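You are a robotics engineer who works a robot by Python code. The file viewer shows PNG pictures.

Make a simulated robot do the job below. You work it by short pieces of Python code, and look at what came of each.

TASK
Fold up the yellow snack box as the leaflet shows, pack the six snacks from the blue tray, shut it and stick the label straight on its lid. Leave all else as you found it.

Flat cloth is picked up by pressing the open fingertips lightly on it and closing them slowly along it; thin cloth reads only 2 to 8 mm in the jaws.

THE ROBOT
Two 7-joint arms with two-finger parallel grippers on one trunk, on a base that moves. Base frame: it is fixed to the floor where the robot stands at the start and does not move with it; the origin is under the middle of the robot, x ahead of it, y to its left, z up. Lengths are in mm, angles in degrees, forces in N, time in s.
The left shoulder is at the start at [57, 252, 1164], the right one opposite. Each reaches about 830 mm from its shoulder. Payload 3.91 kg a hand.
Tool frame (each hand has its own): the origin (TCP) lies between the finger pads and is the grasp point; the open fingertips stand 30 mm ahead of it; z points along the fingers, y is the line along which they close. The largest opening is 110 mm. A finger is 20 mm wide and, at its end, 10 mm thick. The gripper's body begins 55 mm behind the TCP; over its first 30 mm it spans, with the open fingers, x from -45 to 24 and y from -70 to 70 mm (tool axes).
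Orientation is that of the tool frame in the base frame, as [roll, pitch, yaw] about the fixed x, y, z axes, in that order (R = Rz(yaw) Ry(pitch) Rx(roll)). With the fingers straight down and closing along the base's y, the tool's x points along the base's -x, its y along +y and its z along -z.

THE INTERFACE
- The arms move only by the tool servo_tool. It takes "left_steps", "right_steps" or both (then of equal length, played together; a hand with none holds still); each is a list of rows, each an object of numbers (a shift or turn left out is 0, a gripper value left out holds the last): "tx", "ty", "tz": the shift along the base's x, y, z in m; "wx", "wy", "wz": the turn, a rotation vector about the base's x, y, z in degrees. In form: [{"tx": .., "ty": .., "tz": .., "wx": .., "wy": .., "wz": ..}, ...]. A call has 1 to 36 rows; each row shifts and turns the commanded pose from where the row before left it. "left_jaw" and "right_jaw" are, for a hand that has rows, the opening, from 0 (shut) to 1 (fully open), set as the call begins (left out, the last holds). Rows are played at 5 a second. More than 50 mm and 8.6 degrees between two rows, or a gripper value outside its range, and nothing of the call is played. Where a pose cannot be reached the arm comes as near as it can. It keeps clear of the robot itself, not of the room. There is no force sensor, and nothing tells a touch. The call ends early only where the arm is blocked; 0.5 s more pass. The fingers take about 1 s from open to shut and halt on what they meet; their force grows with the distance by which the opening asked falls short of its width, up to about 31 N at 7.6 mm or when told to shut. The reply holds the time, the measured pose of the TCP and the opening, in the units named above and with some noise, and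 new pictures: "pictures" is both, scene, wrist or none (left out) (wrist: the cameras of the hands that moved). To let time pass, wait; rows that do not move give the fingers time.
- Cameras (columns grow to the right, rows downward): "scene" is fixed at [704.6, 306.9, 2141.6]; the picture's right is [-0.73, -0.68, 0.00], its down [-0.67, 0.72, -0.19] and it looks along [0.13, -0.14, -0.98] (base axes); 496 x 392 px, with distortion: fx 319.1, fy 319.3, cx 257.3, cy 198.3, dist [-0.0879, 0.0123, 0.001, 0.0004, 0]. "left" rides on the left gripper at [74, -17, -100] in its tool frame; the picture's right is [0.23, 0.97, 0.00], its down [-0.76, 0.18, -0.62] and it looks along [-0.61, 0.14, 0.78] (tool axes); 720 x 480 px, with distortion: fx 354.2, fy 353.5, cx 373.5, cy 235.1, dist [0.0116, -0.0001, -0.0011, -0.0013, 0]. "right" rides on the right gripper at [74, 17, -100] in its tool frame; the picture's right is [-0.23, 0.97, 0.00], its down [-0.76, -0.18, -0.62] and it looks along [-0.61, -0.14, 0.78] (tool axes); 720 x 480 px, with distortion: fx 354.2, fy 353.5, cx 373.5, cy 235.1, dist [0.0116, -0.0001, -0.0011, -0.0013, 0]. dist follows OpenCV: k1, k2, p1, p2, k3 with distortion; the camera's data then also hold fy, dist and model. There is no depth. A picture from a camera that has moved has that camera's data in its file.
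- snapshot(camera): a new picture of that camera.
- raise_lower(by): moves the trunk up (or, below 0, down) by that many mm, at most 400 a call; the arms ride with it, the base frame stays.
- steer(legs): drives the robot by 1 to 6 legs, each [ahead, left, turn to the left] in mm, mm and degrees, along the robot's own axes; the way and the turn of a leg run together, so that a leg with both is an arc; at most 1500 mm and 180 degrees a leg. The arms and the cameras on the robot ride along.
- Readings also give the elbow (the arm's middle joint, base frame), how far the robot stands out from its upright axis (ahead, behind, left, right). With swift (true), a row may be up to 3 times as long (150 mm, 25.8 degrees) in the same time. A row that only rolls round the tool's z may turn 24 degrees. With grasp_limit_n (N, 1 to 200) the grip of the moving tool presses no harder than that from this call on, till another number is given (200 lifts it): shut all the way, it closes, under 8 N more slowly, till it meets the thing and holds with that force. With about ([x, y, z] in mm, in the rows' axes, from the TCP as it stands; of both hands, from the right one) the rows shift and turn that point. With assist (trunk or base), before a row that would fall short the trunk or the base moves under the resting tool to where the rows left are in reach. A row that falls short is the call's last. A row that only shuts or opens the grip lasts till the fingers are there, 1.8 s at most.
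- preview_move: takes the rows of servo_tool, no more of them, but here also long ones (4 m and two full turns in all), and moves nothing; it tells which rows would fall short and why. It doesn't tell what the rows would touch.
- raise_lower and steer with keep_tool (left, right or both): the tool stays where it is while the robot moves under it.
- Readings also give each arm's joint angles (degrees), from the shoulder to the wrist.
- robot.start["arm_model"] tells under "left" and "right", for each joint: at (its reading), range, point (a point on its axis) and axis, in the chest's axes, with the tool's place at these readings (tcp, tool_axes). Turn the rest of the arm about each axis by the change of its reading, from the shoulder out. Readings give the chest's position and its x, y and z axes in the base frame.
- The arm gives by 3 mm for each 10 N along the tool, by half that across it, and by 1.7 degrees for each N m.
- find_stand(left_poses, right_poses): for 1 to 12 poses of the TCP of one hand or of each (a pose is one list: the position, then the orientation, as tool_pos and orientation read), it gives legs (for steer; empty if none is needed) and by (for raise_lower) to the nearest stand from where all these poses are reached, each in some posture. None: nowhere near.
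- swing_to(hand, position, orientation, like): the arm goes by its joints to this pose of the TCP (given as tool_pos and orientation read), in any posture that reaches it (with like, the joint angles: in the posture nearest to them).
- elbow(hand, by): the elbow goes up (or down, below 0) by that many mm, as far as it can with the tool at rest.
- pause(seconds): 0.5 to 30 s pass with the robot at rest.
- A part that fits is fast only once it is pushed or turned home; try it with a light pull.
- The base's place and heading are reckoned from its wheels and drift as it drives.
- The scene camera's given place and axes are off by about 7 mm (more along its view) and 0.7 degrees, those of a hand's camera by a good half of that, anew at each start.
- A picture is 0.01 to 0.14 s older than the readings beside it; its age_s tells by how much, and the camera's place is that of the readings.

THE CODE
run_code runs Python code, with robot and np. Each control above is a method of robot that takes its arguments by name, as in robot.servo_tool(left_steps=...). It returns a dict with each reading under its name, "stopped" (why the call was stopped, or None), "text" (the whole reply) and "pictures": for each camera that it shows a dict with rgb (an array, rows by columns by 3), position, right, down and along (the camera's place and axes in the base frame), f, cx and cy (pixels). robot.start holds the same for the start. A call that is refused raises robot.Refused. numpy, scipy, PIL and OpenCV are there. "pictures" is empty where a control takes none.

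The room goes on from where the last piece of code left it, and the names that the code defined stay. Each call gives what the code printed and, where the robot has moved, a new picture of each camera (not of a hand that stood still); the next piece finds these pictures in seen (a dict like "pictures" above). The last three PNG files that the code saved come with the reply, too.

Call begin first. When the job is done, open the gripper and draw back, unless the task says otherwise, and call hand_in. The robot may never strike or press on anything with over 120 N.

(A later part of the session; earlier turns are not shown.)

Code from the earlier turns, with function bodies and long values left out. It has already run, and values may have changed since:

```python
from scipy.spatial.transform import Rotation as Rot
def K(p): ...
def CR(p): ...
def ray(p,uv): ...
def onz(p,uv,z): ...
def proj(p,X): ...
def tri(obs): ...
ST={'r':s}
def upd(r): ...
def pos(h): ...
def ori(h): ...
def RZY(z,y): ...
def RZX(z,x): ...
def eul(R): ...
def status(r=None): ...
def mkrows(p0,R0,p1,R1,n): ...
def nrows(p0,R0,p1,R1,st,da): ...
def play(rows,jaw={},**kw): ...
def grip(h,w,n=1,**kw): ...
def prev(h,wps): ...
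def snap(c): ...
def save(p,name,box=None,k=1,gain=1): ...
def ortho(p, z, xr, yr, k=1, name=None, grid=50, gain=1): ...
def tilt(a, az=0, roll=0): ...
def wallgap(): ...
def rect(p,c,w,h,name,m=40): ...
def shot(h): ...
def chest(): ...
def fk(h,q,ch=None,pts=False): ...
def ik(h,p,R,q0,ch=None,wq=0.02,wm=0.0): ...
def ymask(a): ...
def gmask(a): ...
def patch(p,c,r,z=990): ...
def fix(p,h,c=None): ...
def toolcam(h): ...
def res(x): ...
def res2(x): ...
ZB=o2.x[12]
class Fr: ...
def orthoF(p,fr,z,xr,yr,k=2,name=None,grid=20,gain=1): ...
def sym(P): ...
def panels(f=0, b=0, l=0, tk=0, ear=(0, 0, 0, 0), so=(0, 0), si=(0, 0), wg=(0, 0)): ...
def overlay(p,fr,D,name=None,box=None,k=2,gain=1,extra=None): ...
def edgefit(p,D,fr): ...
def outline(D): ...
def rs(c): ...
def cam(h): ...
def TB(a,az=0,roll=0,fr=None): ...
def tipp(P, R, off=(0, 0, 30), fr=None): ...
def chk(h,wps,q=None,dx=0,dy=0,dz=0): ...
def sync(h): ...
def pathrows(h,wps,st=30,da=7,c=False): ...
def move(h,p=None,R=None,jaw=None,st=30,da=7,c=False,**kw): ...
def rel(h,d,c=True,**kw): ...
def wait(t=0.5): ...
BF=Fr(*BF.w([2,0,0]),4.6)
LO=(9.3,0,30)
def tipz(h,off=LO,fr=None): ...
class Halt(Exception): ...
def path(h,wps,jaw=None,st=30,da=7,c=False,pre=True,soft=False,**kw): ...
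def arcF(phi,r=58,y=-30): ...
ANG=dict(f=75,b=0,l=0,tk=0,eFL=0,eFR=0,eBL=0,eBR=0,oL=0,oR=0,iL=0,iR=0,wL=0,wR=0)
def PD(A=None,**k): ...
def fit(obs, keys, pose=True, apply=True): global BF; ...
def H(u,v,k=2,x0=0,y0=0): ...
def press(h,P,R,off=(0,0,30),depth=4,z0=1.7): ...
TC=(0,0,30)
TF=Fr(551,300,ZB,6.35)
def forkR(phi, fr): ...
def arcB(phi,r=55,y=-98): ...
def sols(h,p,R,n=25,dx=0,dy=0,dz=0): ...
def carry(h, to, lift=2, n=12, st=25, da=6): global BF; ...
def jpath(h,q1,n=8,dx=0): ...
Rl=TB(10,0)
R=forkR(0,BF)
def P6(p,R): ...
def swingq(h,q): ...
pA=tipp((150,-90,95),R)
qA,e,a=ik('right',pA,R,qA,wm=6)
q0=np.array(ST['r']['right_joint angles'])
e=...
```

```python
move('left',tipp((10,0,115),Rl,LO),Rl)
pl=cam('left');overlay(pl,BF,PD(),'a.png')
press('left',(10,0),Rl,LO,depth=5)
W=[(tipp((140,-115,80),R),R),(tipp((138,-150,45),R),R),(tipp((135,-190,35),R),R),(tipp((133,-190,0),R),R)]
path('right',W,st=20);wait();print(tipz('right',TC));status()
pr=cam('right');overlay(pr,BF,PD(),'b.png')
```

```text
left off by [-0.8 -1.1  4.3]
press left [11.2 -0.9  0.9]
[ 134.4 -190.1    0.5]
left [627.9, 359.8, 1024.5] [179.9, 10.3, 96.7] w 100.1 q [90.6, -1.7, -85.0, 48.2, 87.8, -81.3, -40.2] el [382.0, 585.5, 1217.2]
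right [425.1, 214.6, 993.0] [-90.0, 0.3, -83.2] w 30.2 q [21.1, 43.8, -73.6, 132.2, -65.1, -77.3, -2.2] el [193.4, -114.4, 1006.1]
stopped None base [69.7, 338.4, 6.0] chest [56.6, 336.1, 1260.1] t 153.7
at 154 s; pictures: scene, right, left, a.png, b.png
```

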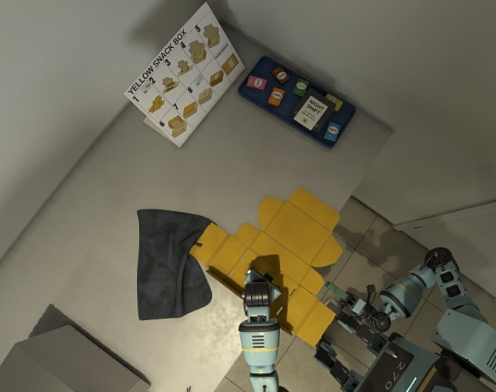

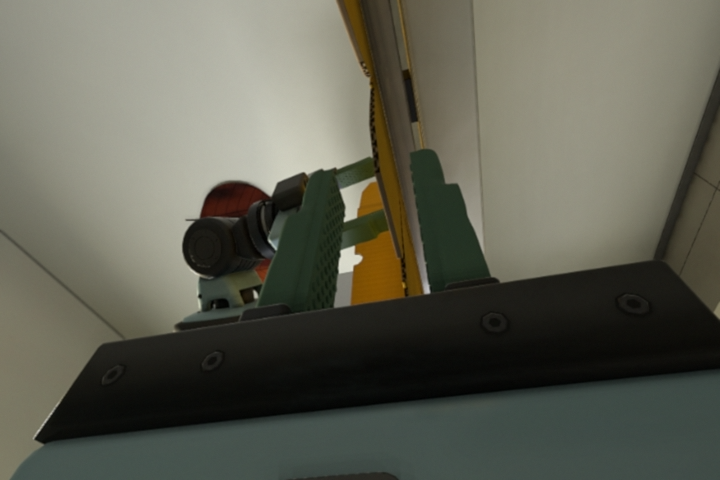

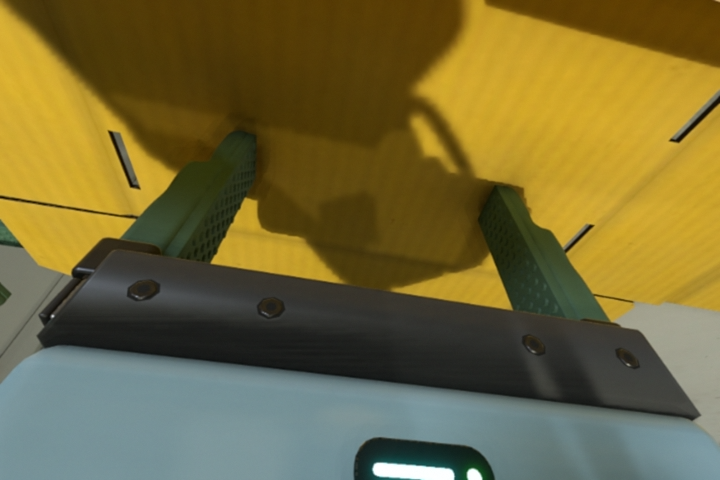

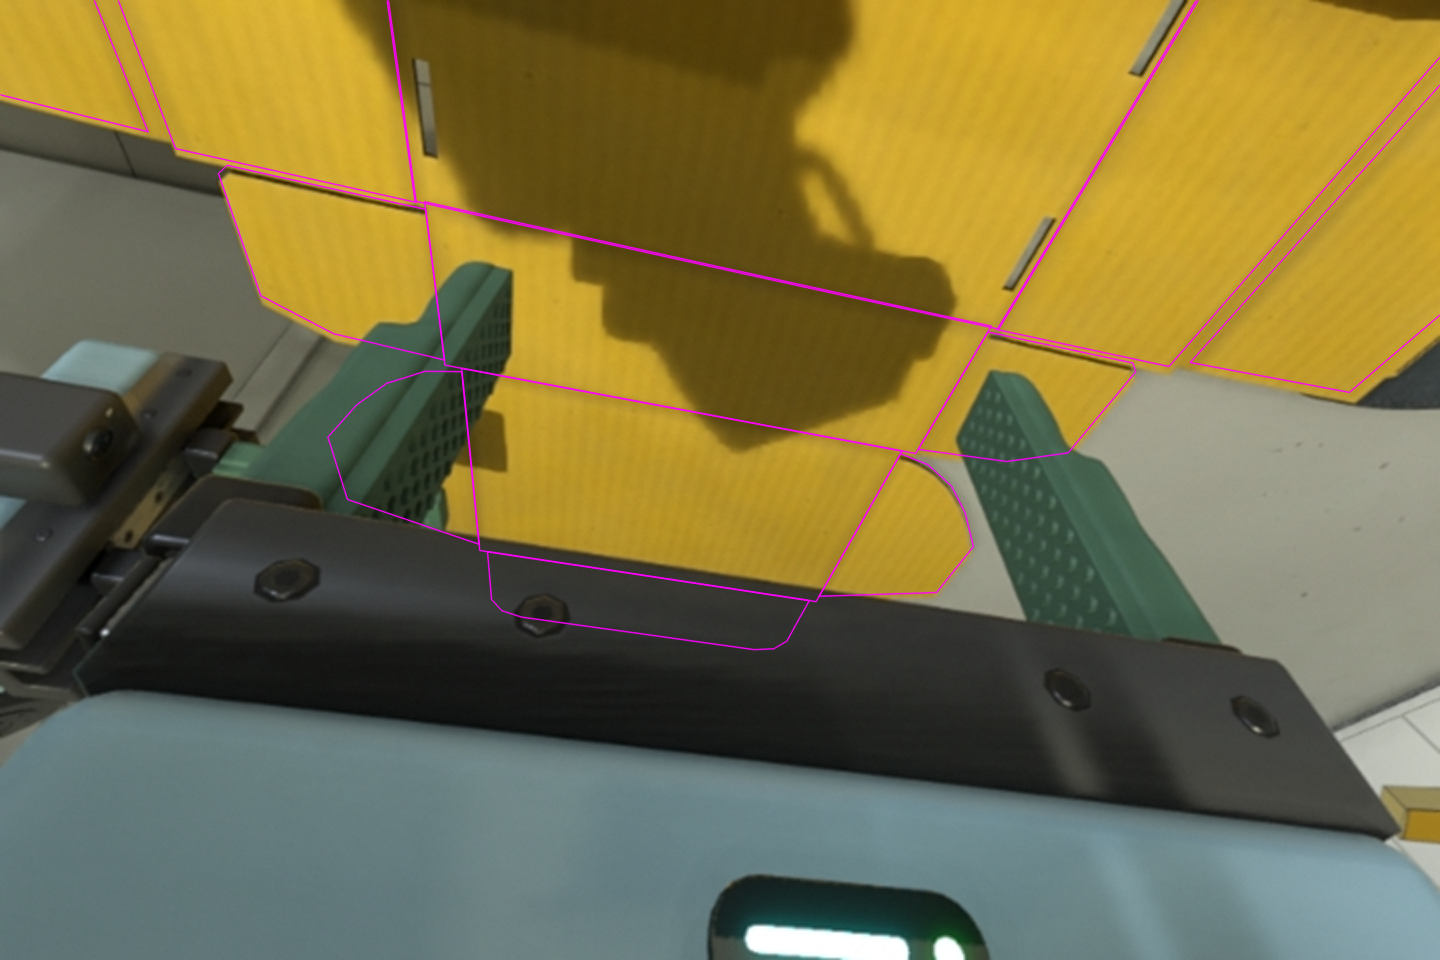

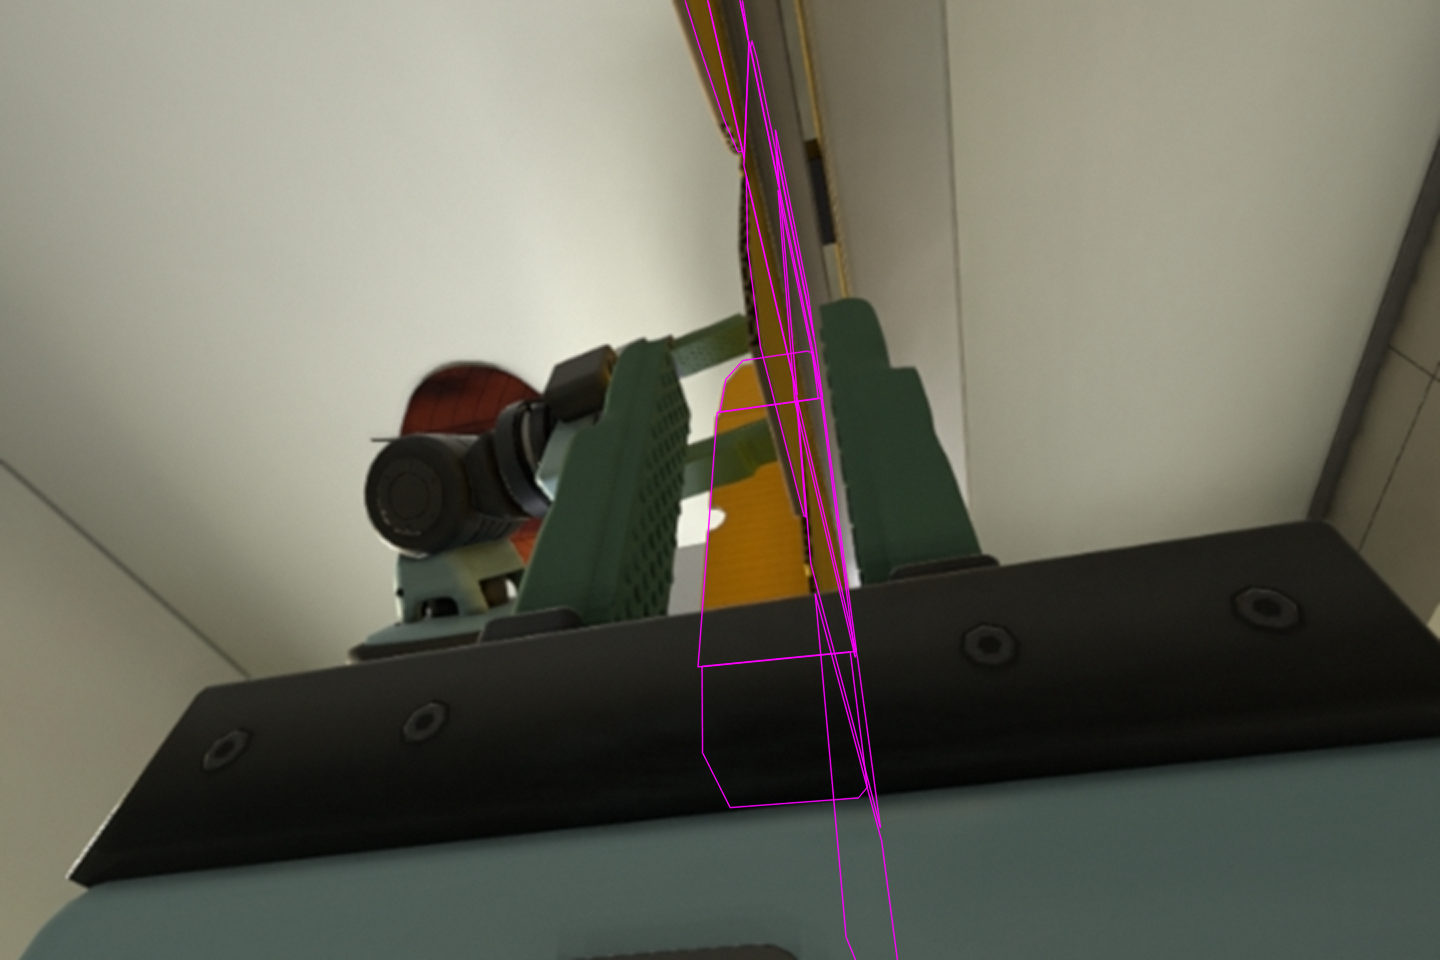

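```python
sync('right')
move('right',tipp(arcB(0,58,-101),R),R,c=True,st=15);grip('right',9);print(tipz('right',TC),ST['r']['right_width'])
path('right',[(tipp(arcB(a,58,-101),forkR(a,BF)),forkR(a,BF)) for a in range(5,46,5)],c=True);wait()
ps=fix(snap('scene'),'scene');overlay(ps,BF,PD(b=45),'a.png',(160,160,350,350),5)
pl=cam('left');overlay(pl,BF,PD(b=45),'b.png')
```

```text
[ 132.  -102.9   -2.3] 9.0
at 160 s; pictures: scene, right, a.png, b.png
```

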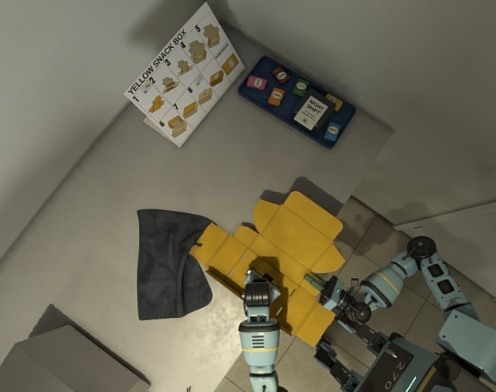

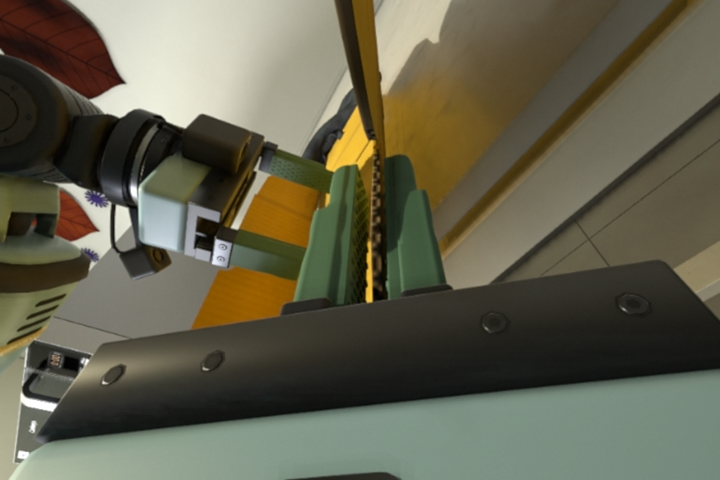

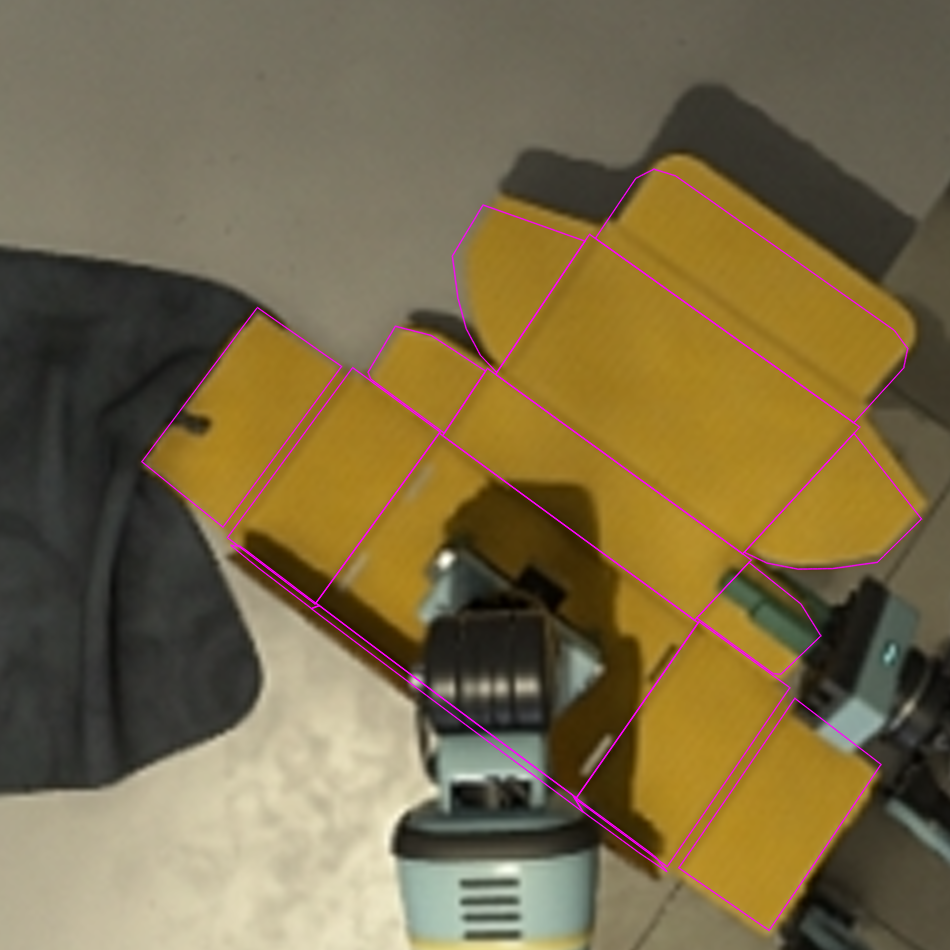

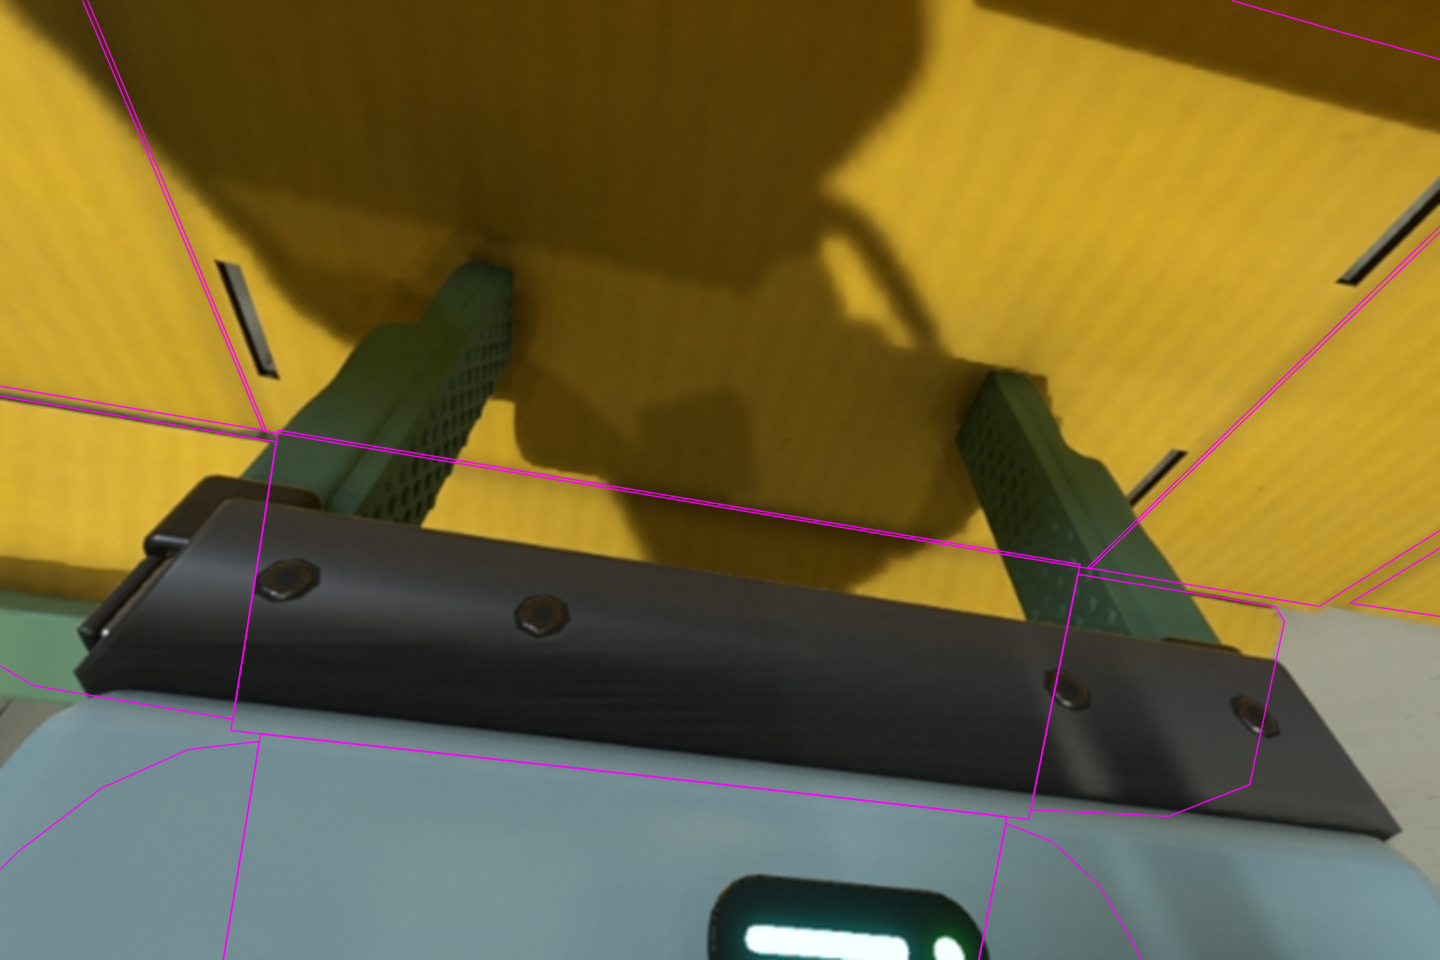

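```python
def forkT(phi,t):
    u=np.array([np.cos(np.radians(phi)),0,np.sin(np.radians(phi))]);t=np.radians(t)
    return BF.R*RZX(np.array([0,1,0])*np.cos(t)-u*np.sin(t),u)
def fk_wp(a,t,r=58,dz=0): return (tipp(arcB(a,r,-99)+[0,0,dz],forkT(a,t)),forkT(a,t))
prev('right',[fk_wp(a,20) for a in(90,115,138)])
path('right',[fk_wp(a,(a-45)/45*20) for a in range(50,91,5)],c=True);grip('right',0);print(ST['r']['right_width'],tipz('right',TC))
rel('left',[0,0,100],st=20)
Rv=TB(15,20);move('left',tipp((-170,-40,130),Rv),Rv,jaw=110)
pl=cam('left');overlay(pl,BF,PD(b=90),'b.png')
ps=fix(snap('scene'),'scene');overlay(ps,BF,PD(b=90),'a.png',(160,160,350,350),5)
```

```text
every row is in reach
2.9 [ 73.7 -99.6  56.1]
at 166 s; pictures: scene, right, left, b.png, a.png
```

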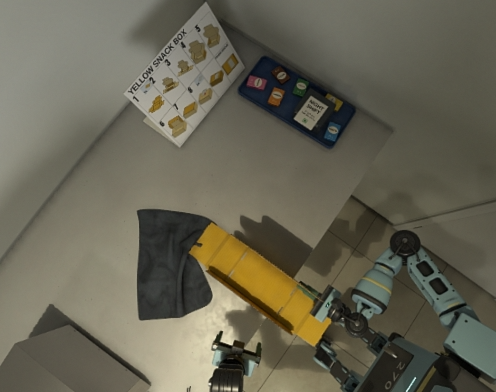

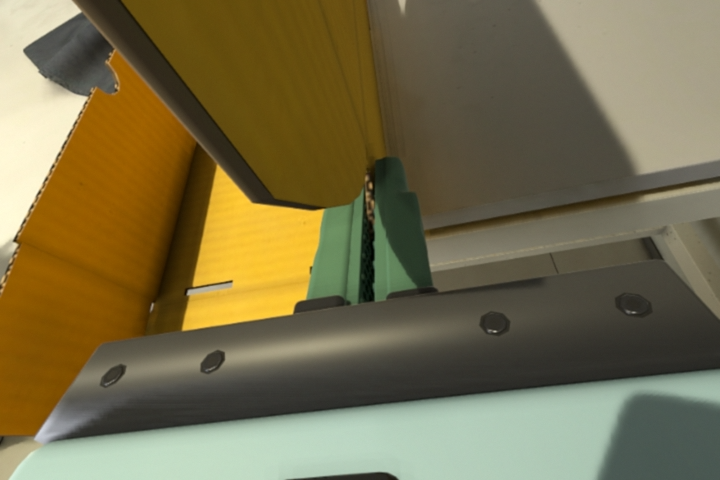

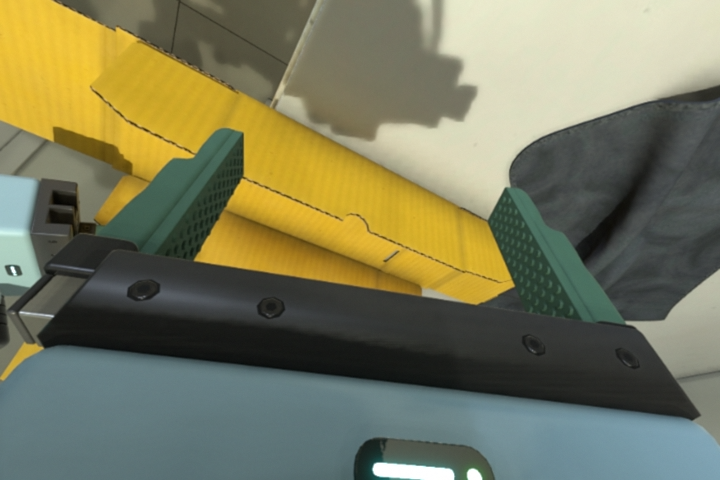

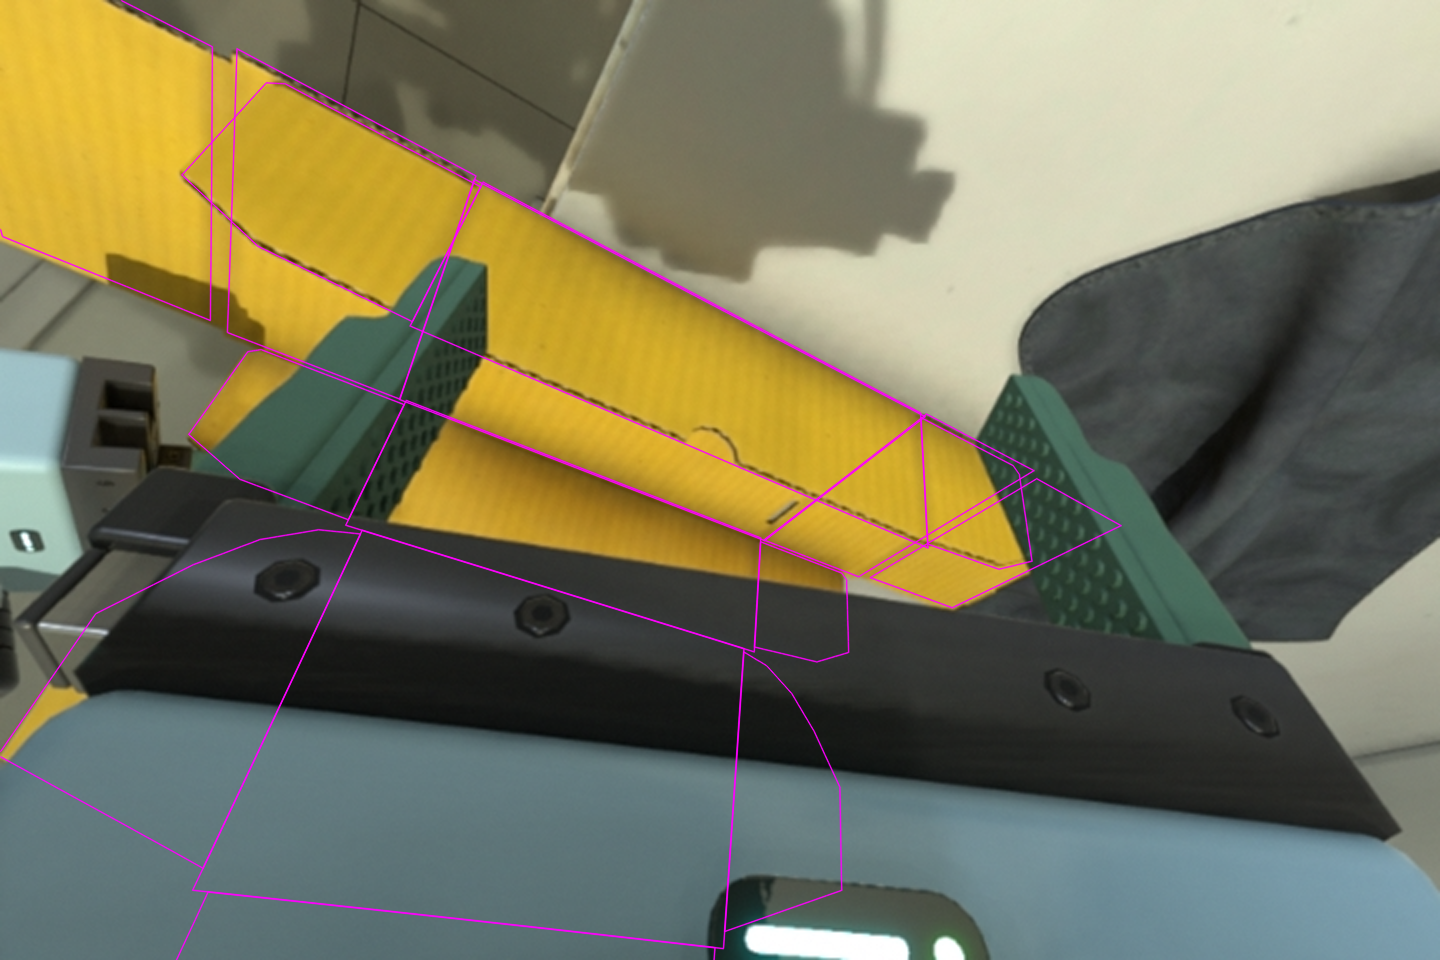

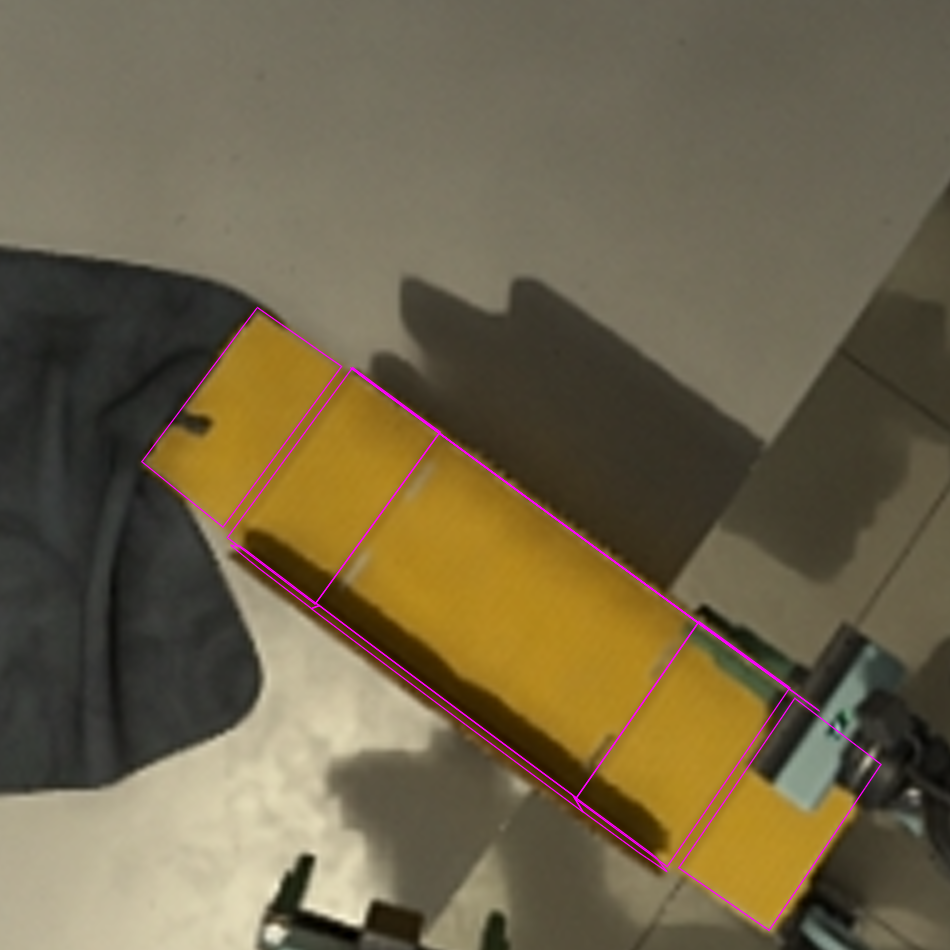

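```python
Rv=TB(35,15);move('left',tipp((-240,-30,110),Rv),Rv)
path('right',[fk_wp(a,20,dz=0.5) for a in (95,100,105,110,115,120,125,130,134)],c=True);wait()
print(ST['r']['right_width'],tipz('right',TC))
pl=cam('left');overlay(pl,BF,PD(b=134),'b.png')
ps=fix(snap('scene'),'scene');overlay(ps,BF,PD(b=134),'a.png',(160,160,350,350),5)
```

```text
2.2 [ 34.4 -98.2  38.7]
at 171 s; pictures: scene, right, left, b.png, a.png
```

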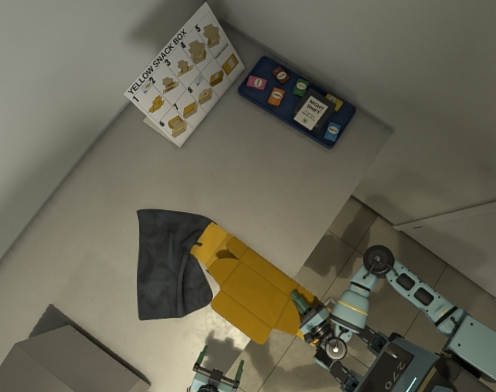

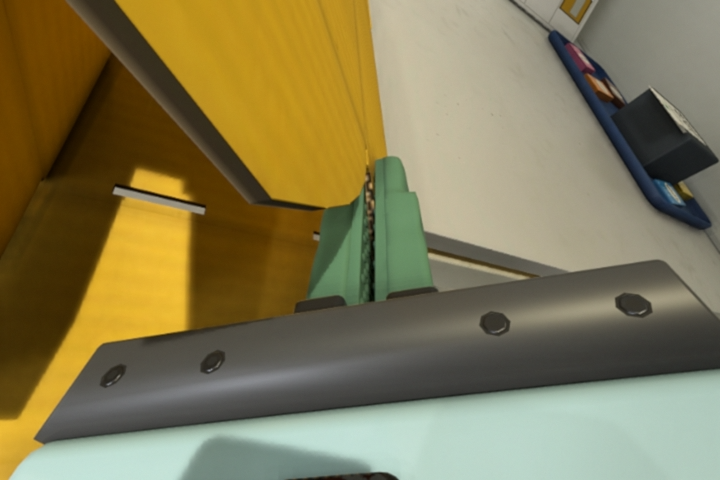

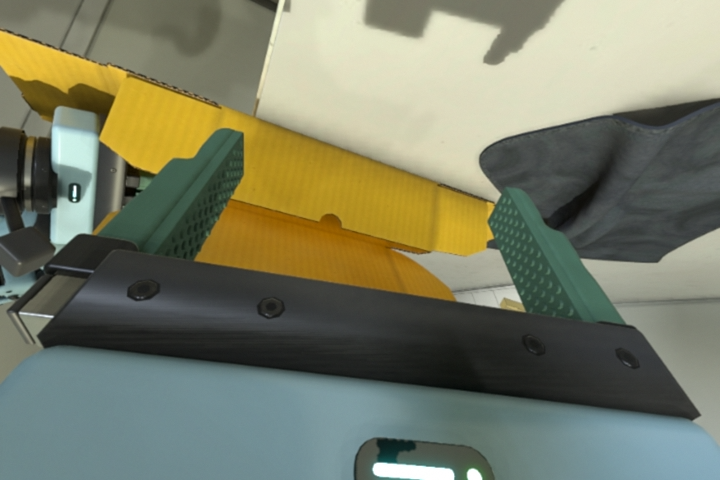

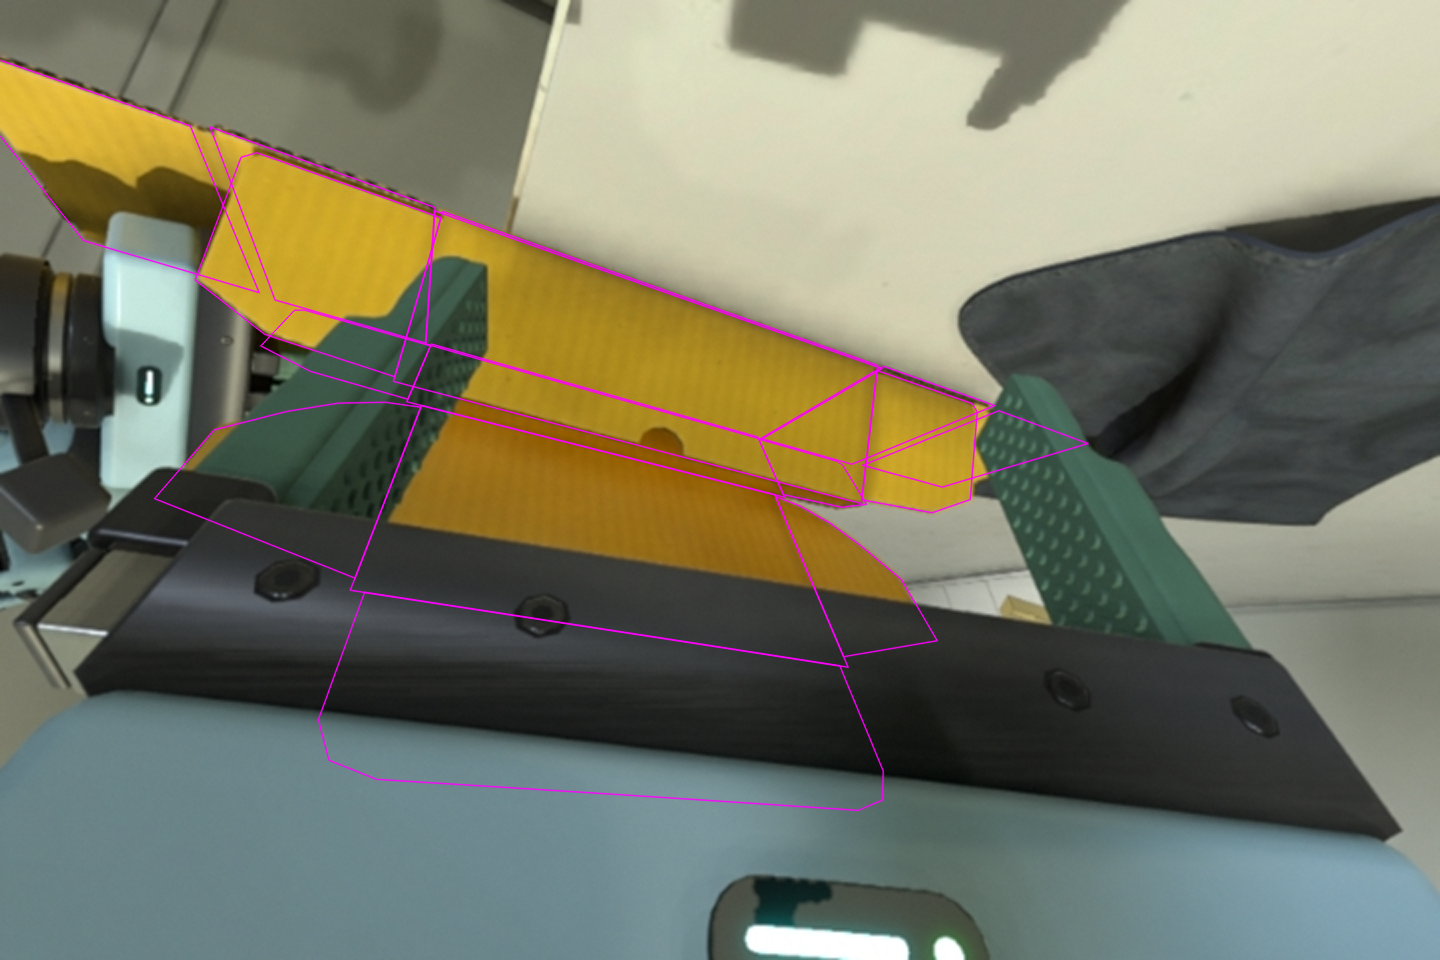

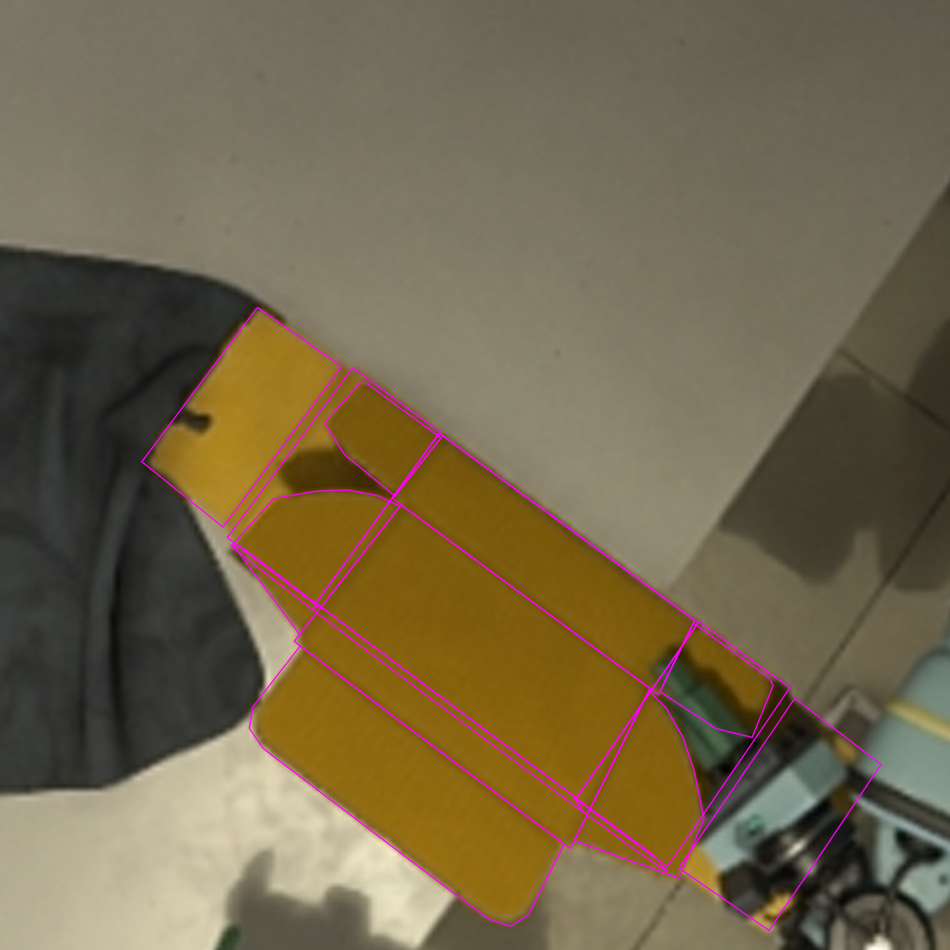

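```python
path('right',[fk_wp(a,20,dz=0.3) for a in (128,120,112,104,97,90)],c=True);grip('right',40);wait(1)
pl=cam('left');overlay(pl,BF,PD(b=90),'b.png')
pr=cam('right');overlay(pr,BF,PD(b=90),'c.png')
ps=fix(snap('scene'),'scene');overlay(ps,BF,PD(b=90),'a.png',(160,160,350,350),5)
```

```text
at 176 s; pictures: scene, right, b.png, c.png, a.png
```

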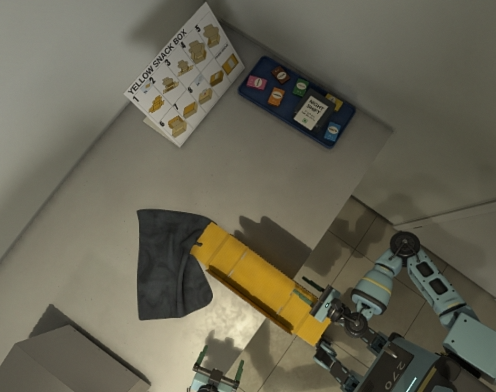

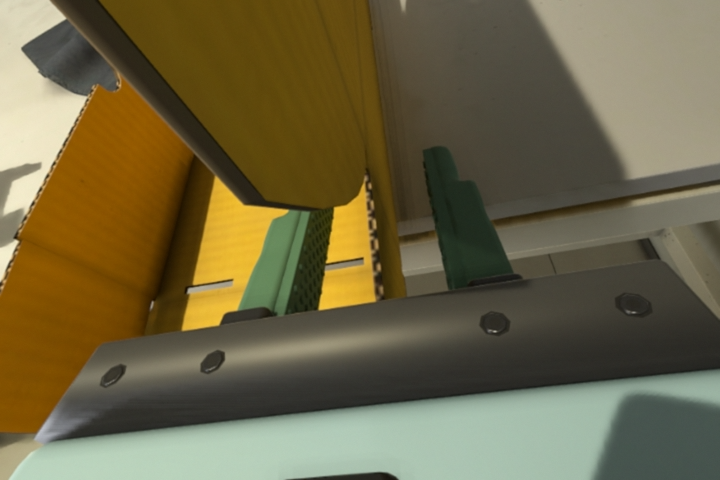

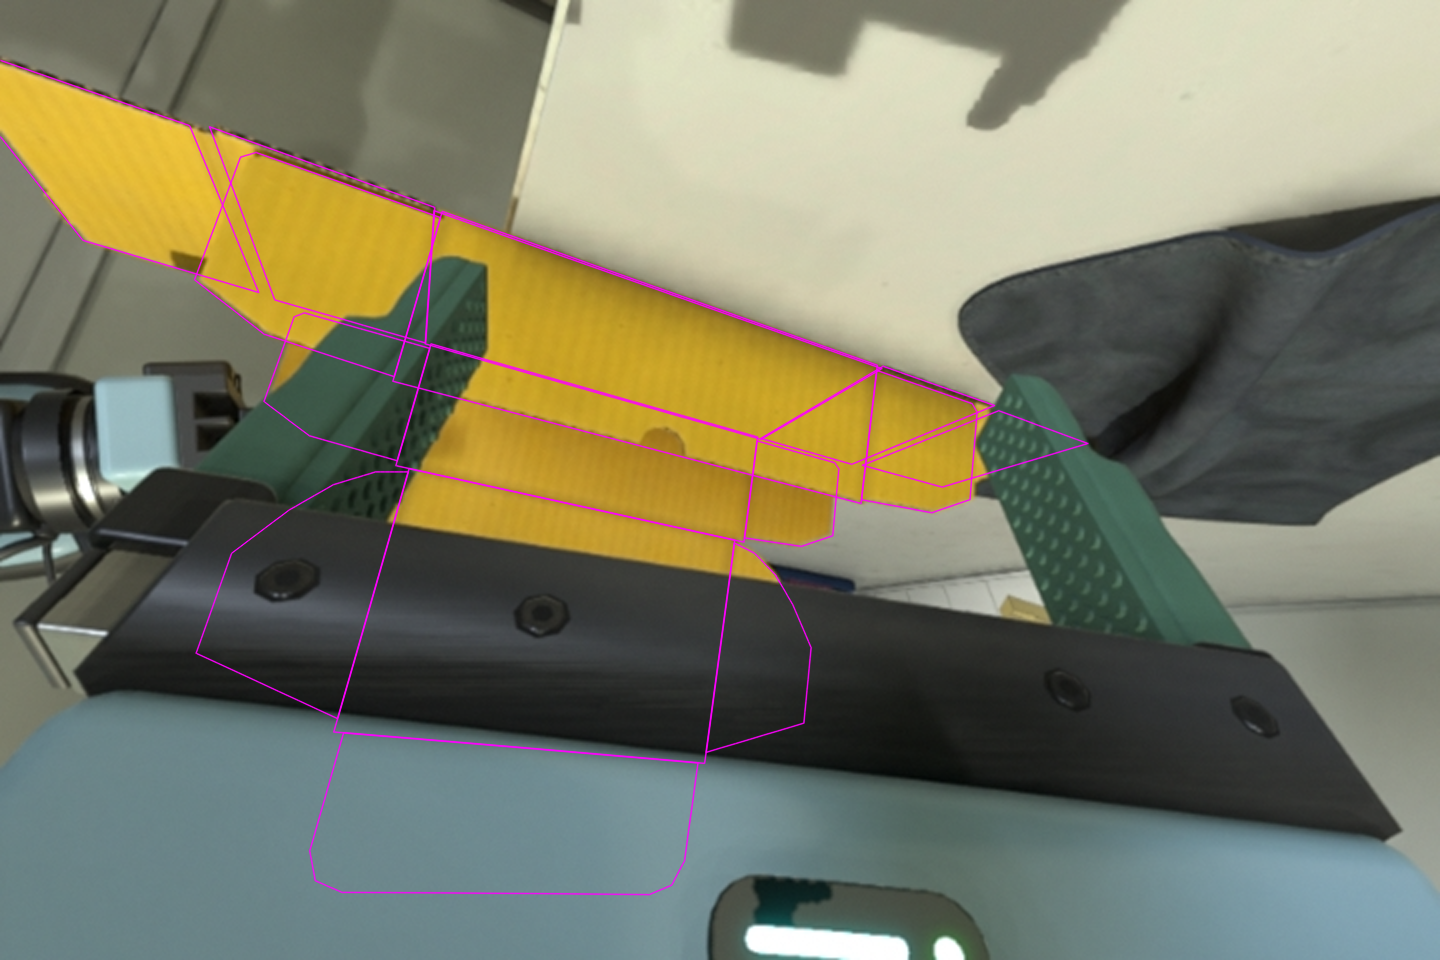

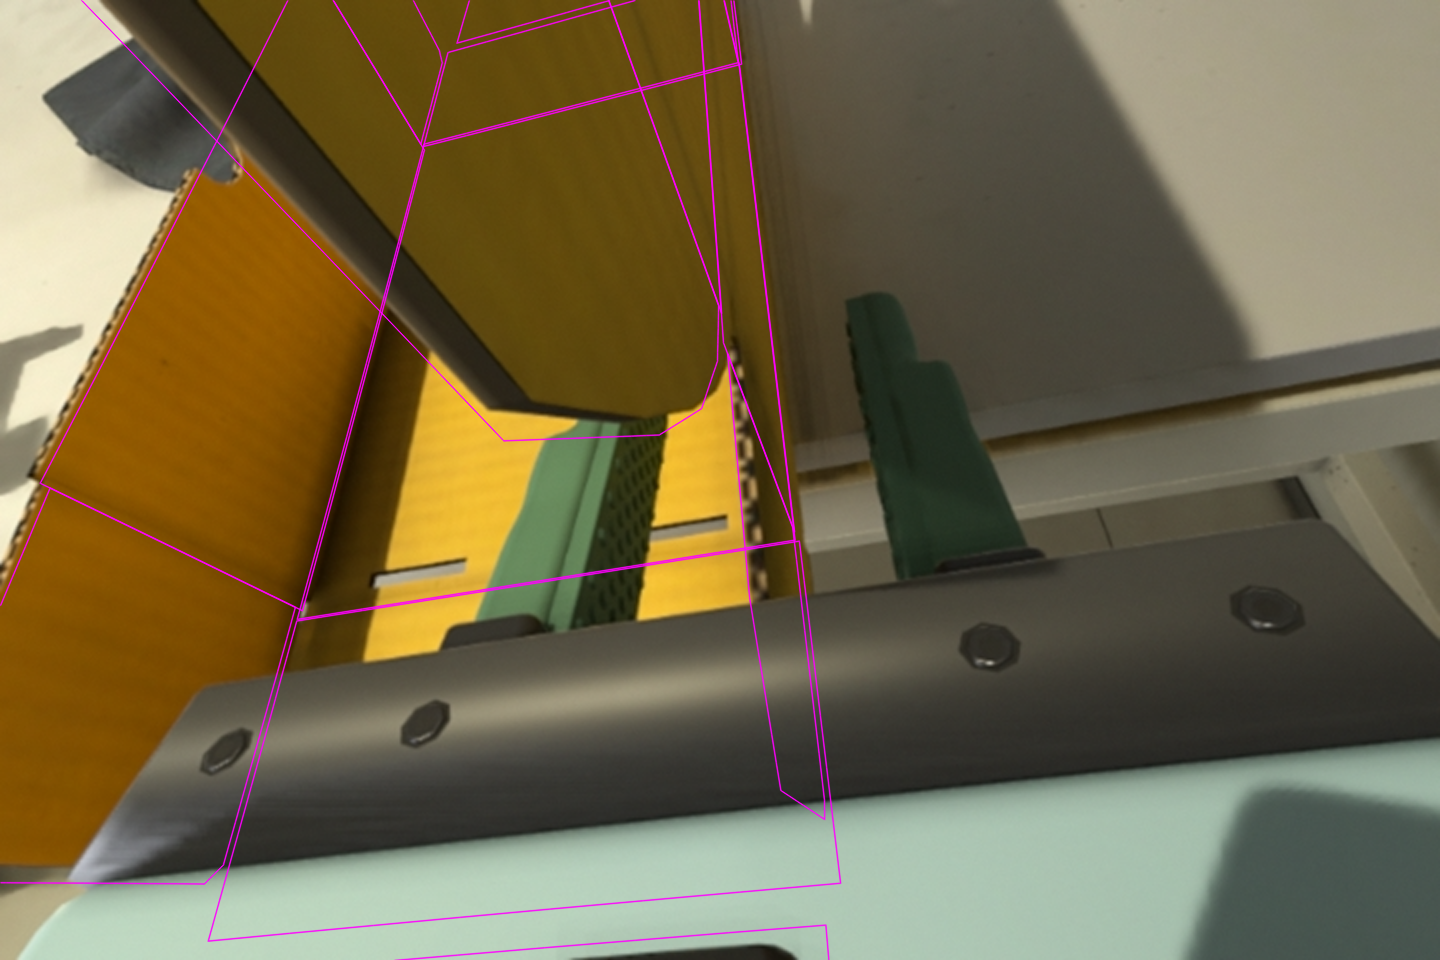

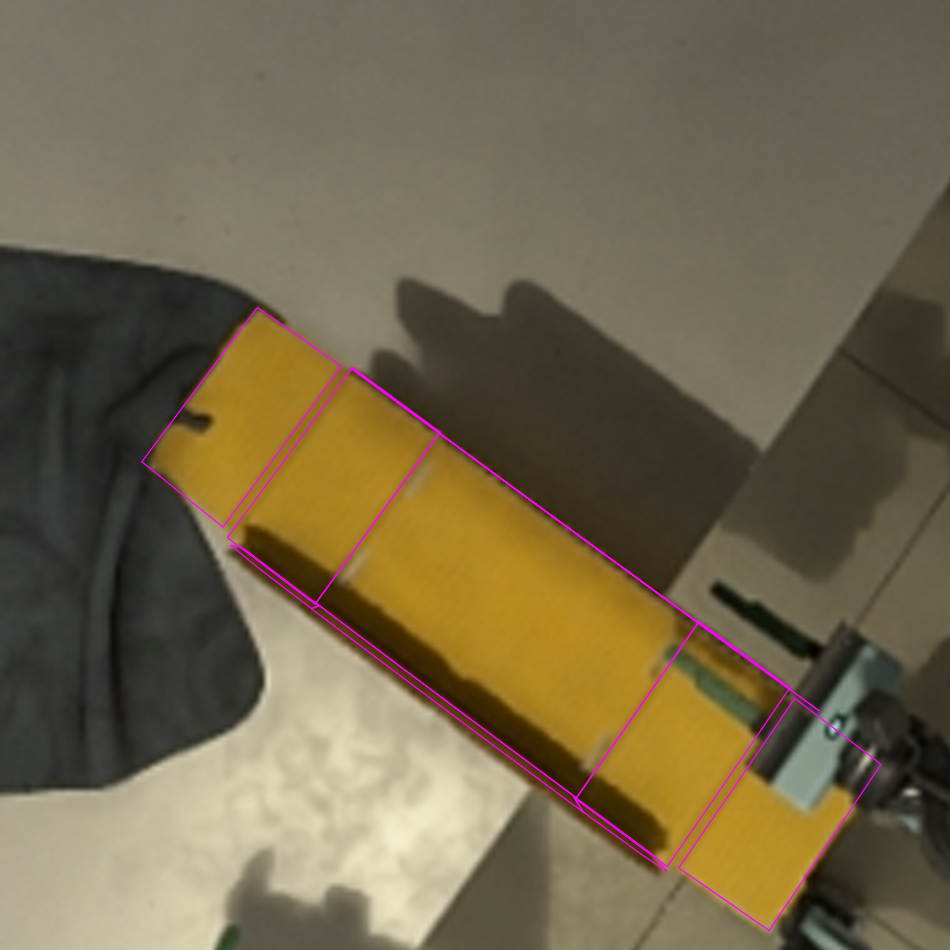

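```python
ANG.update(b=90,f=93)
grip('right',0)
WF=Fr(0,0,ZB,0)
Rc=tilt(42,-25)
move('left',tipp((790,528,70),Rc,LO,WF),Rc,jaw=15)
pl=cam('left');ortho(pl,992,(650,1000),(300,700),2.5,'a.png',50,1.3)
move('left',tipp((790,528,10),Rc,LO,WF),Rc,st=15);wait();sync('left')
move('left',tipp((790,528,-3),Rc,LO,WF),Rc,st=4,c=True);print(tipz('left',LO,WF))
```

```text
[791.5 526.9  -0.3]
at 182 s; pictures: scene, right, left, a.png
```

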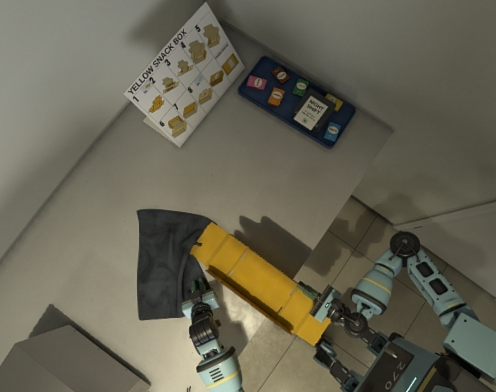

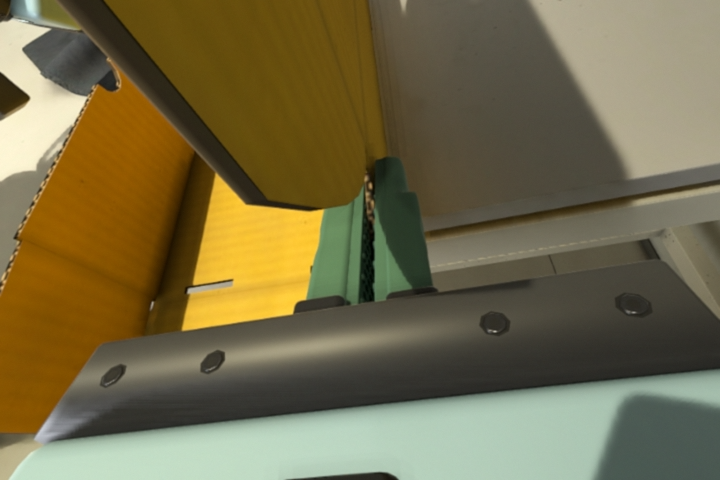

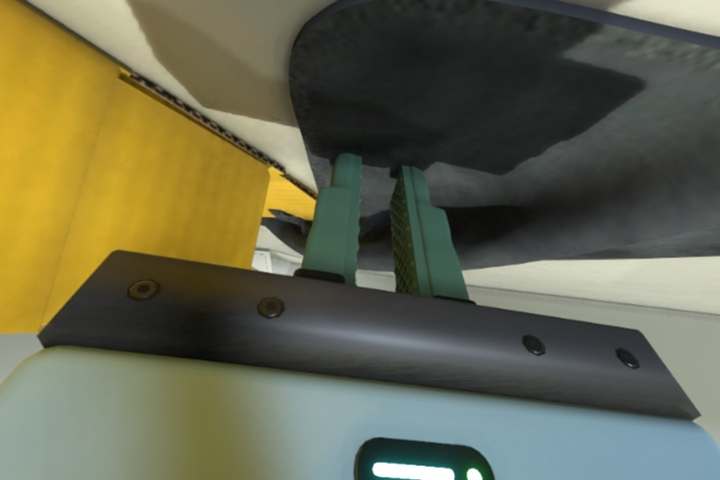

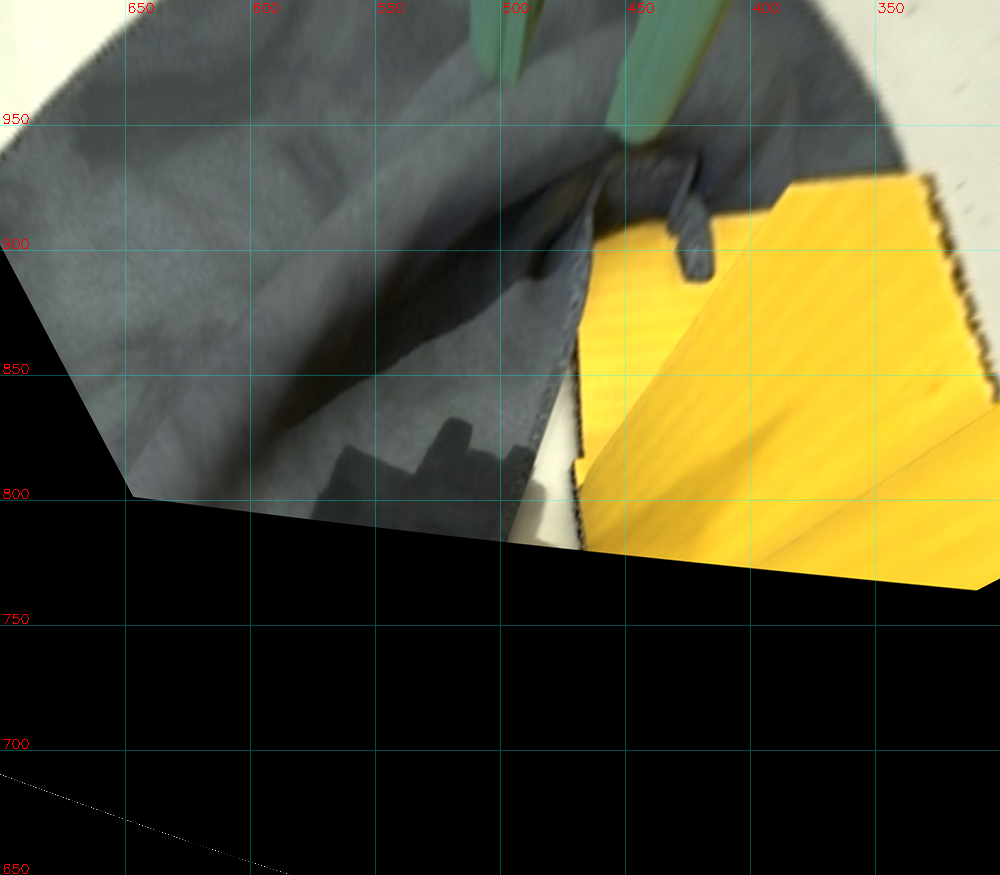

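```python
carry('right',Fr(*BF.w([90,0,0]),BF.a),lift=1,n=12,st=10);wait()
ps=fix(snap('scene'),'scene');overlay(ps,BF,PD(),'a.png',(130,160,350,350),5,1.3)
pl=cam('left');print(ST['r']['right_width'])
```

```text
2.6
at 186 s; pictures: scene, right, a.png
```

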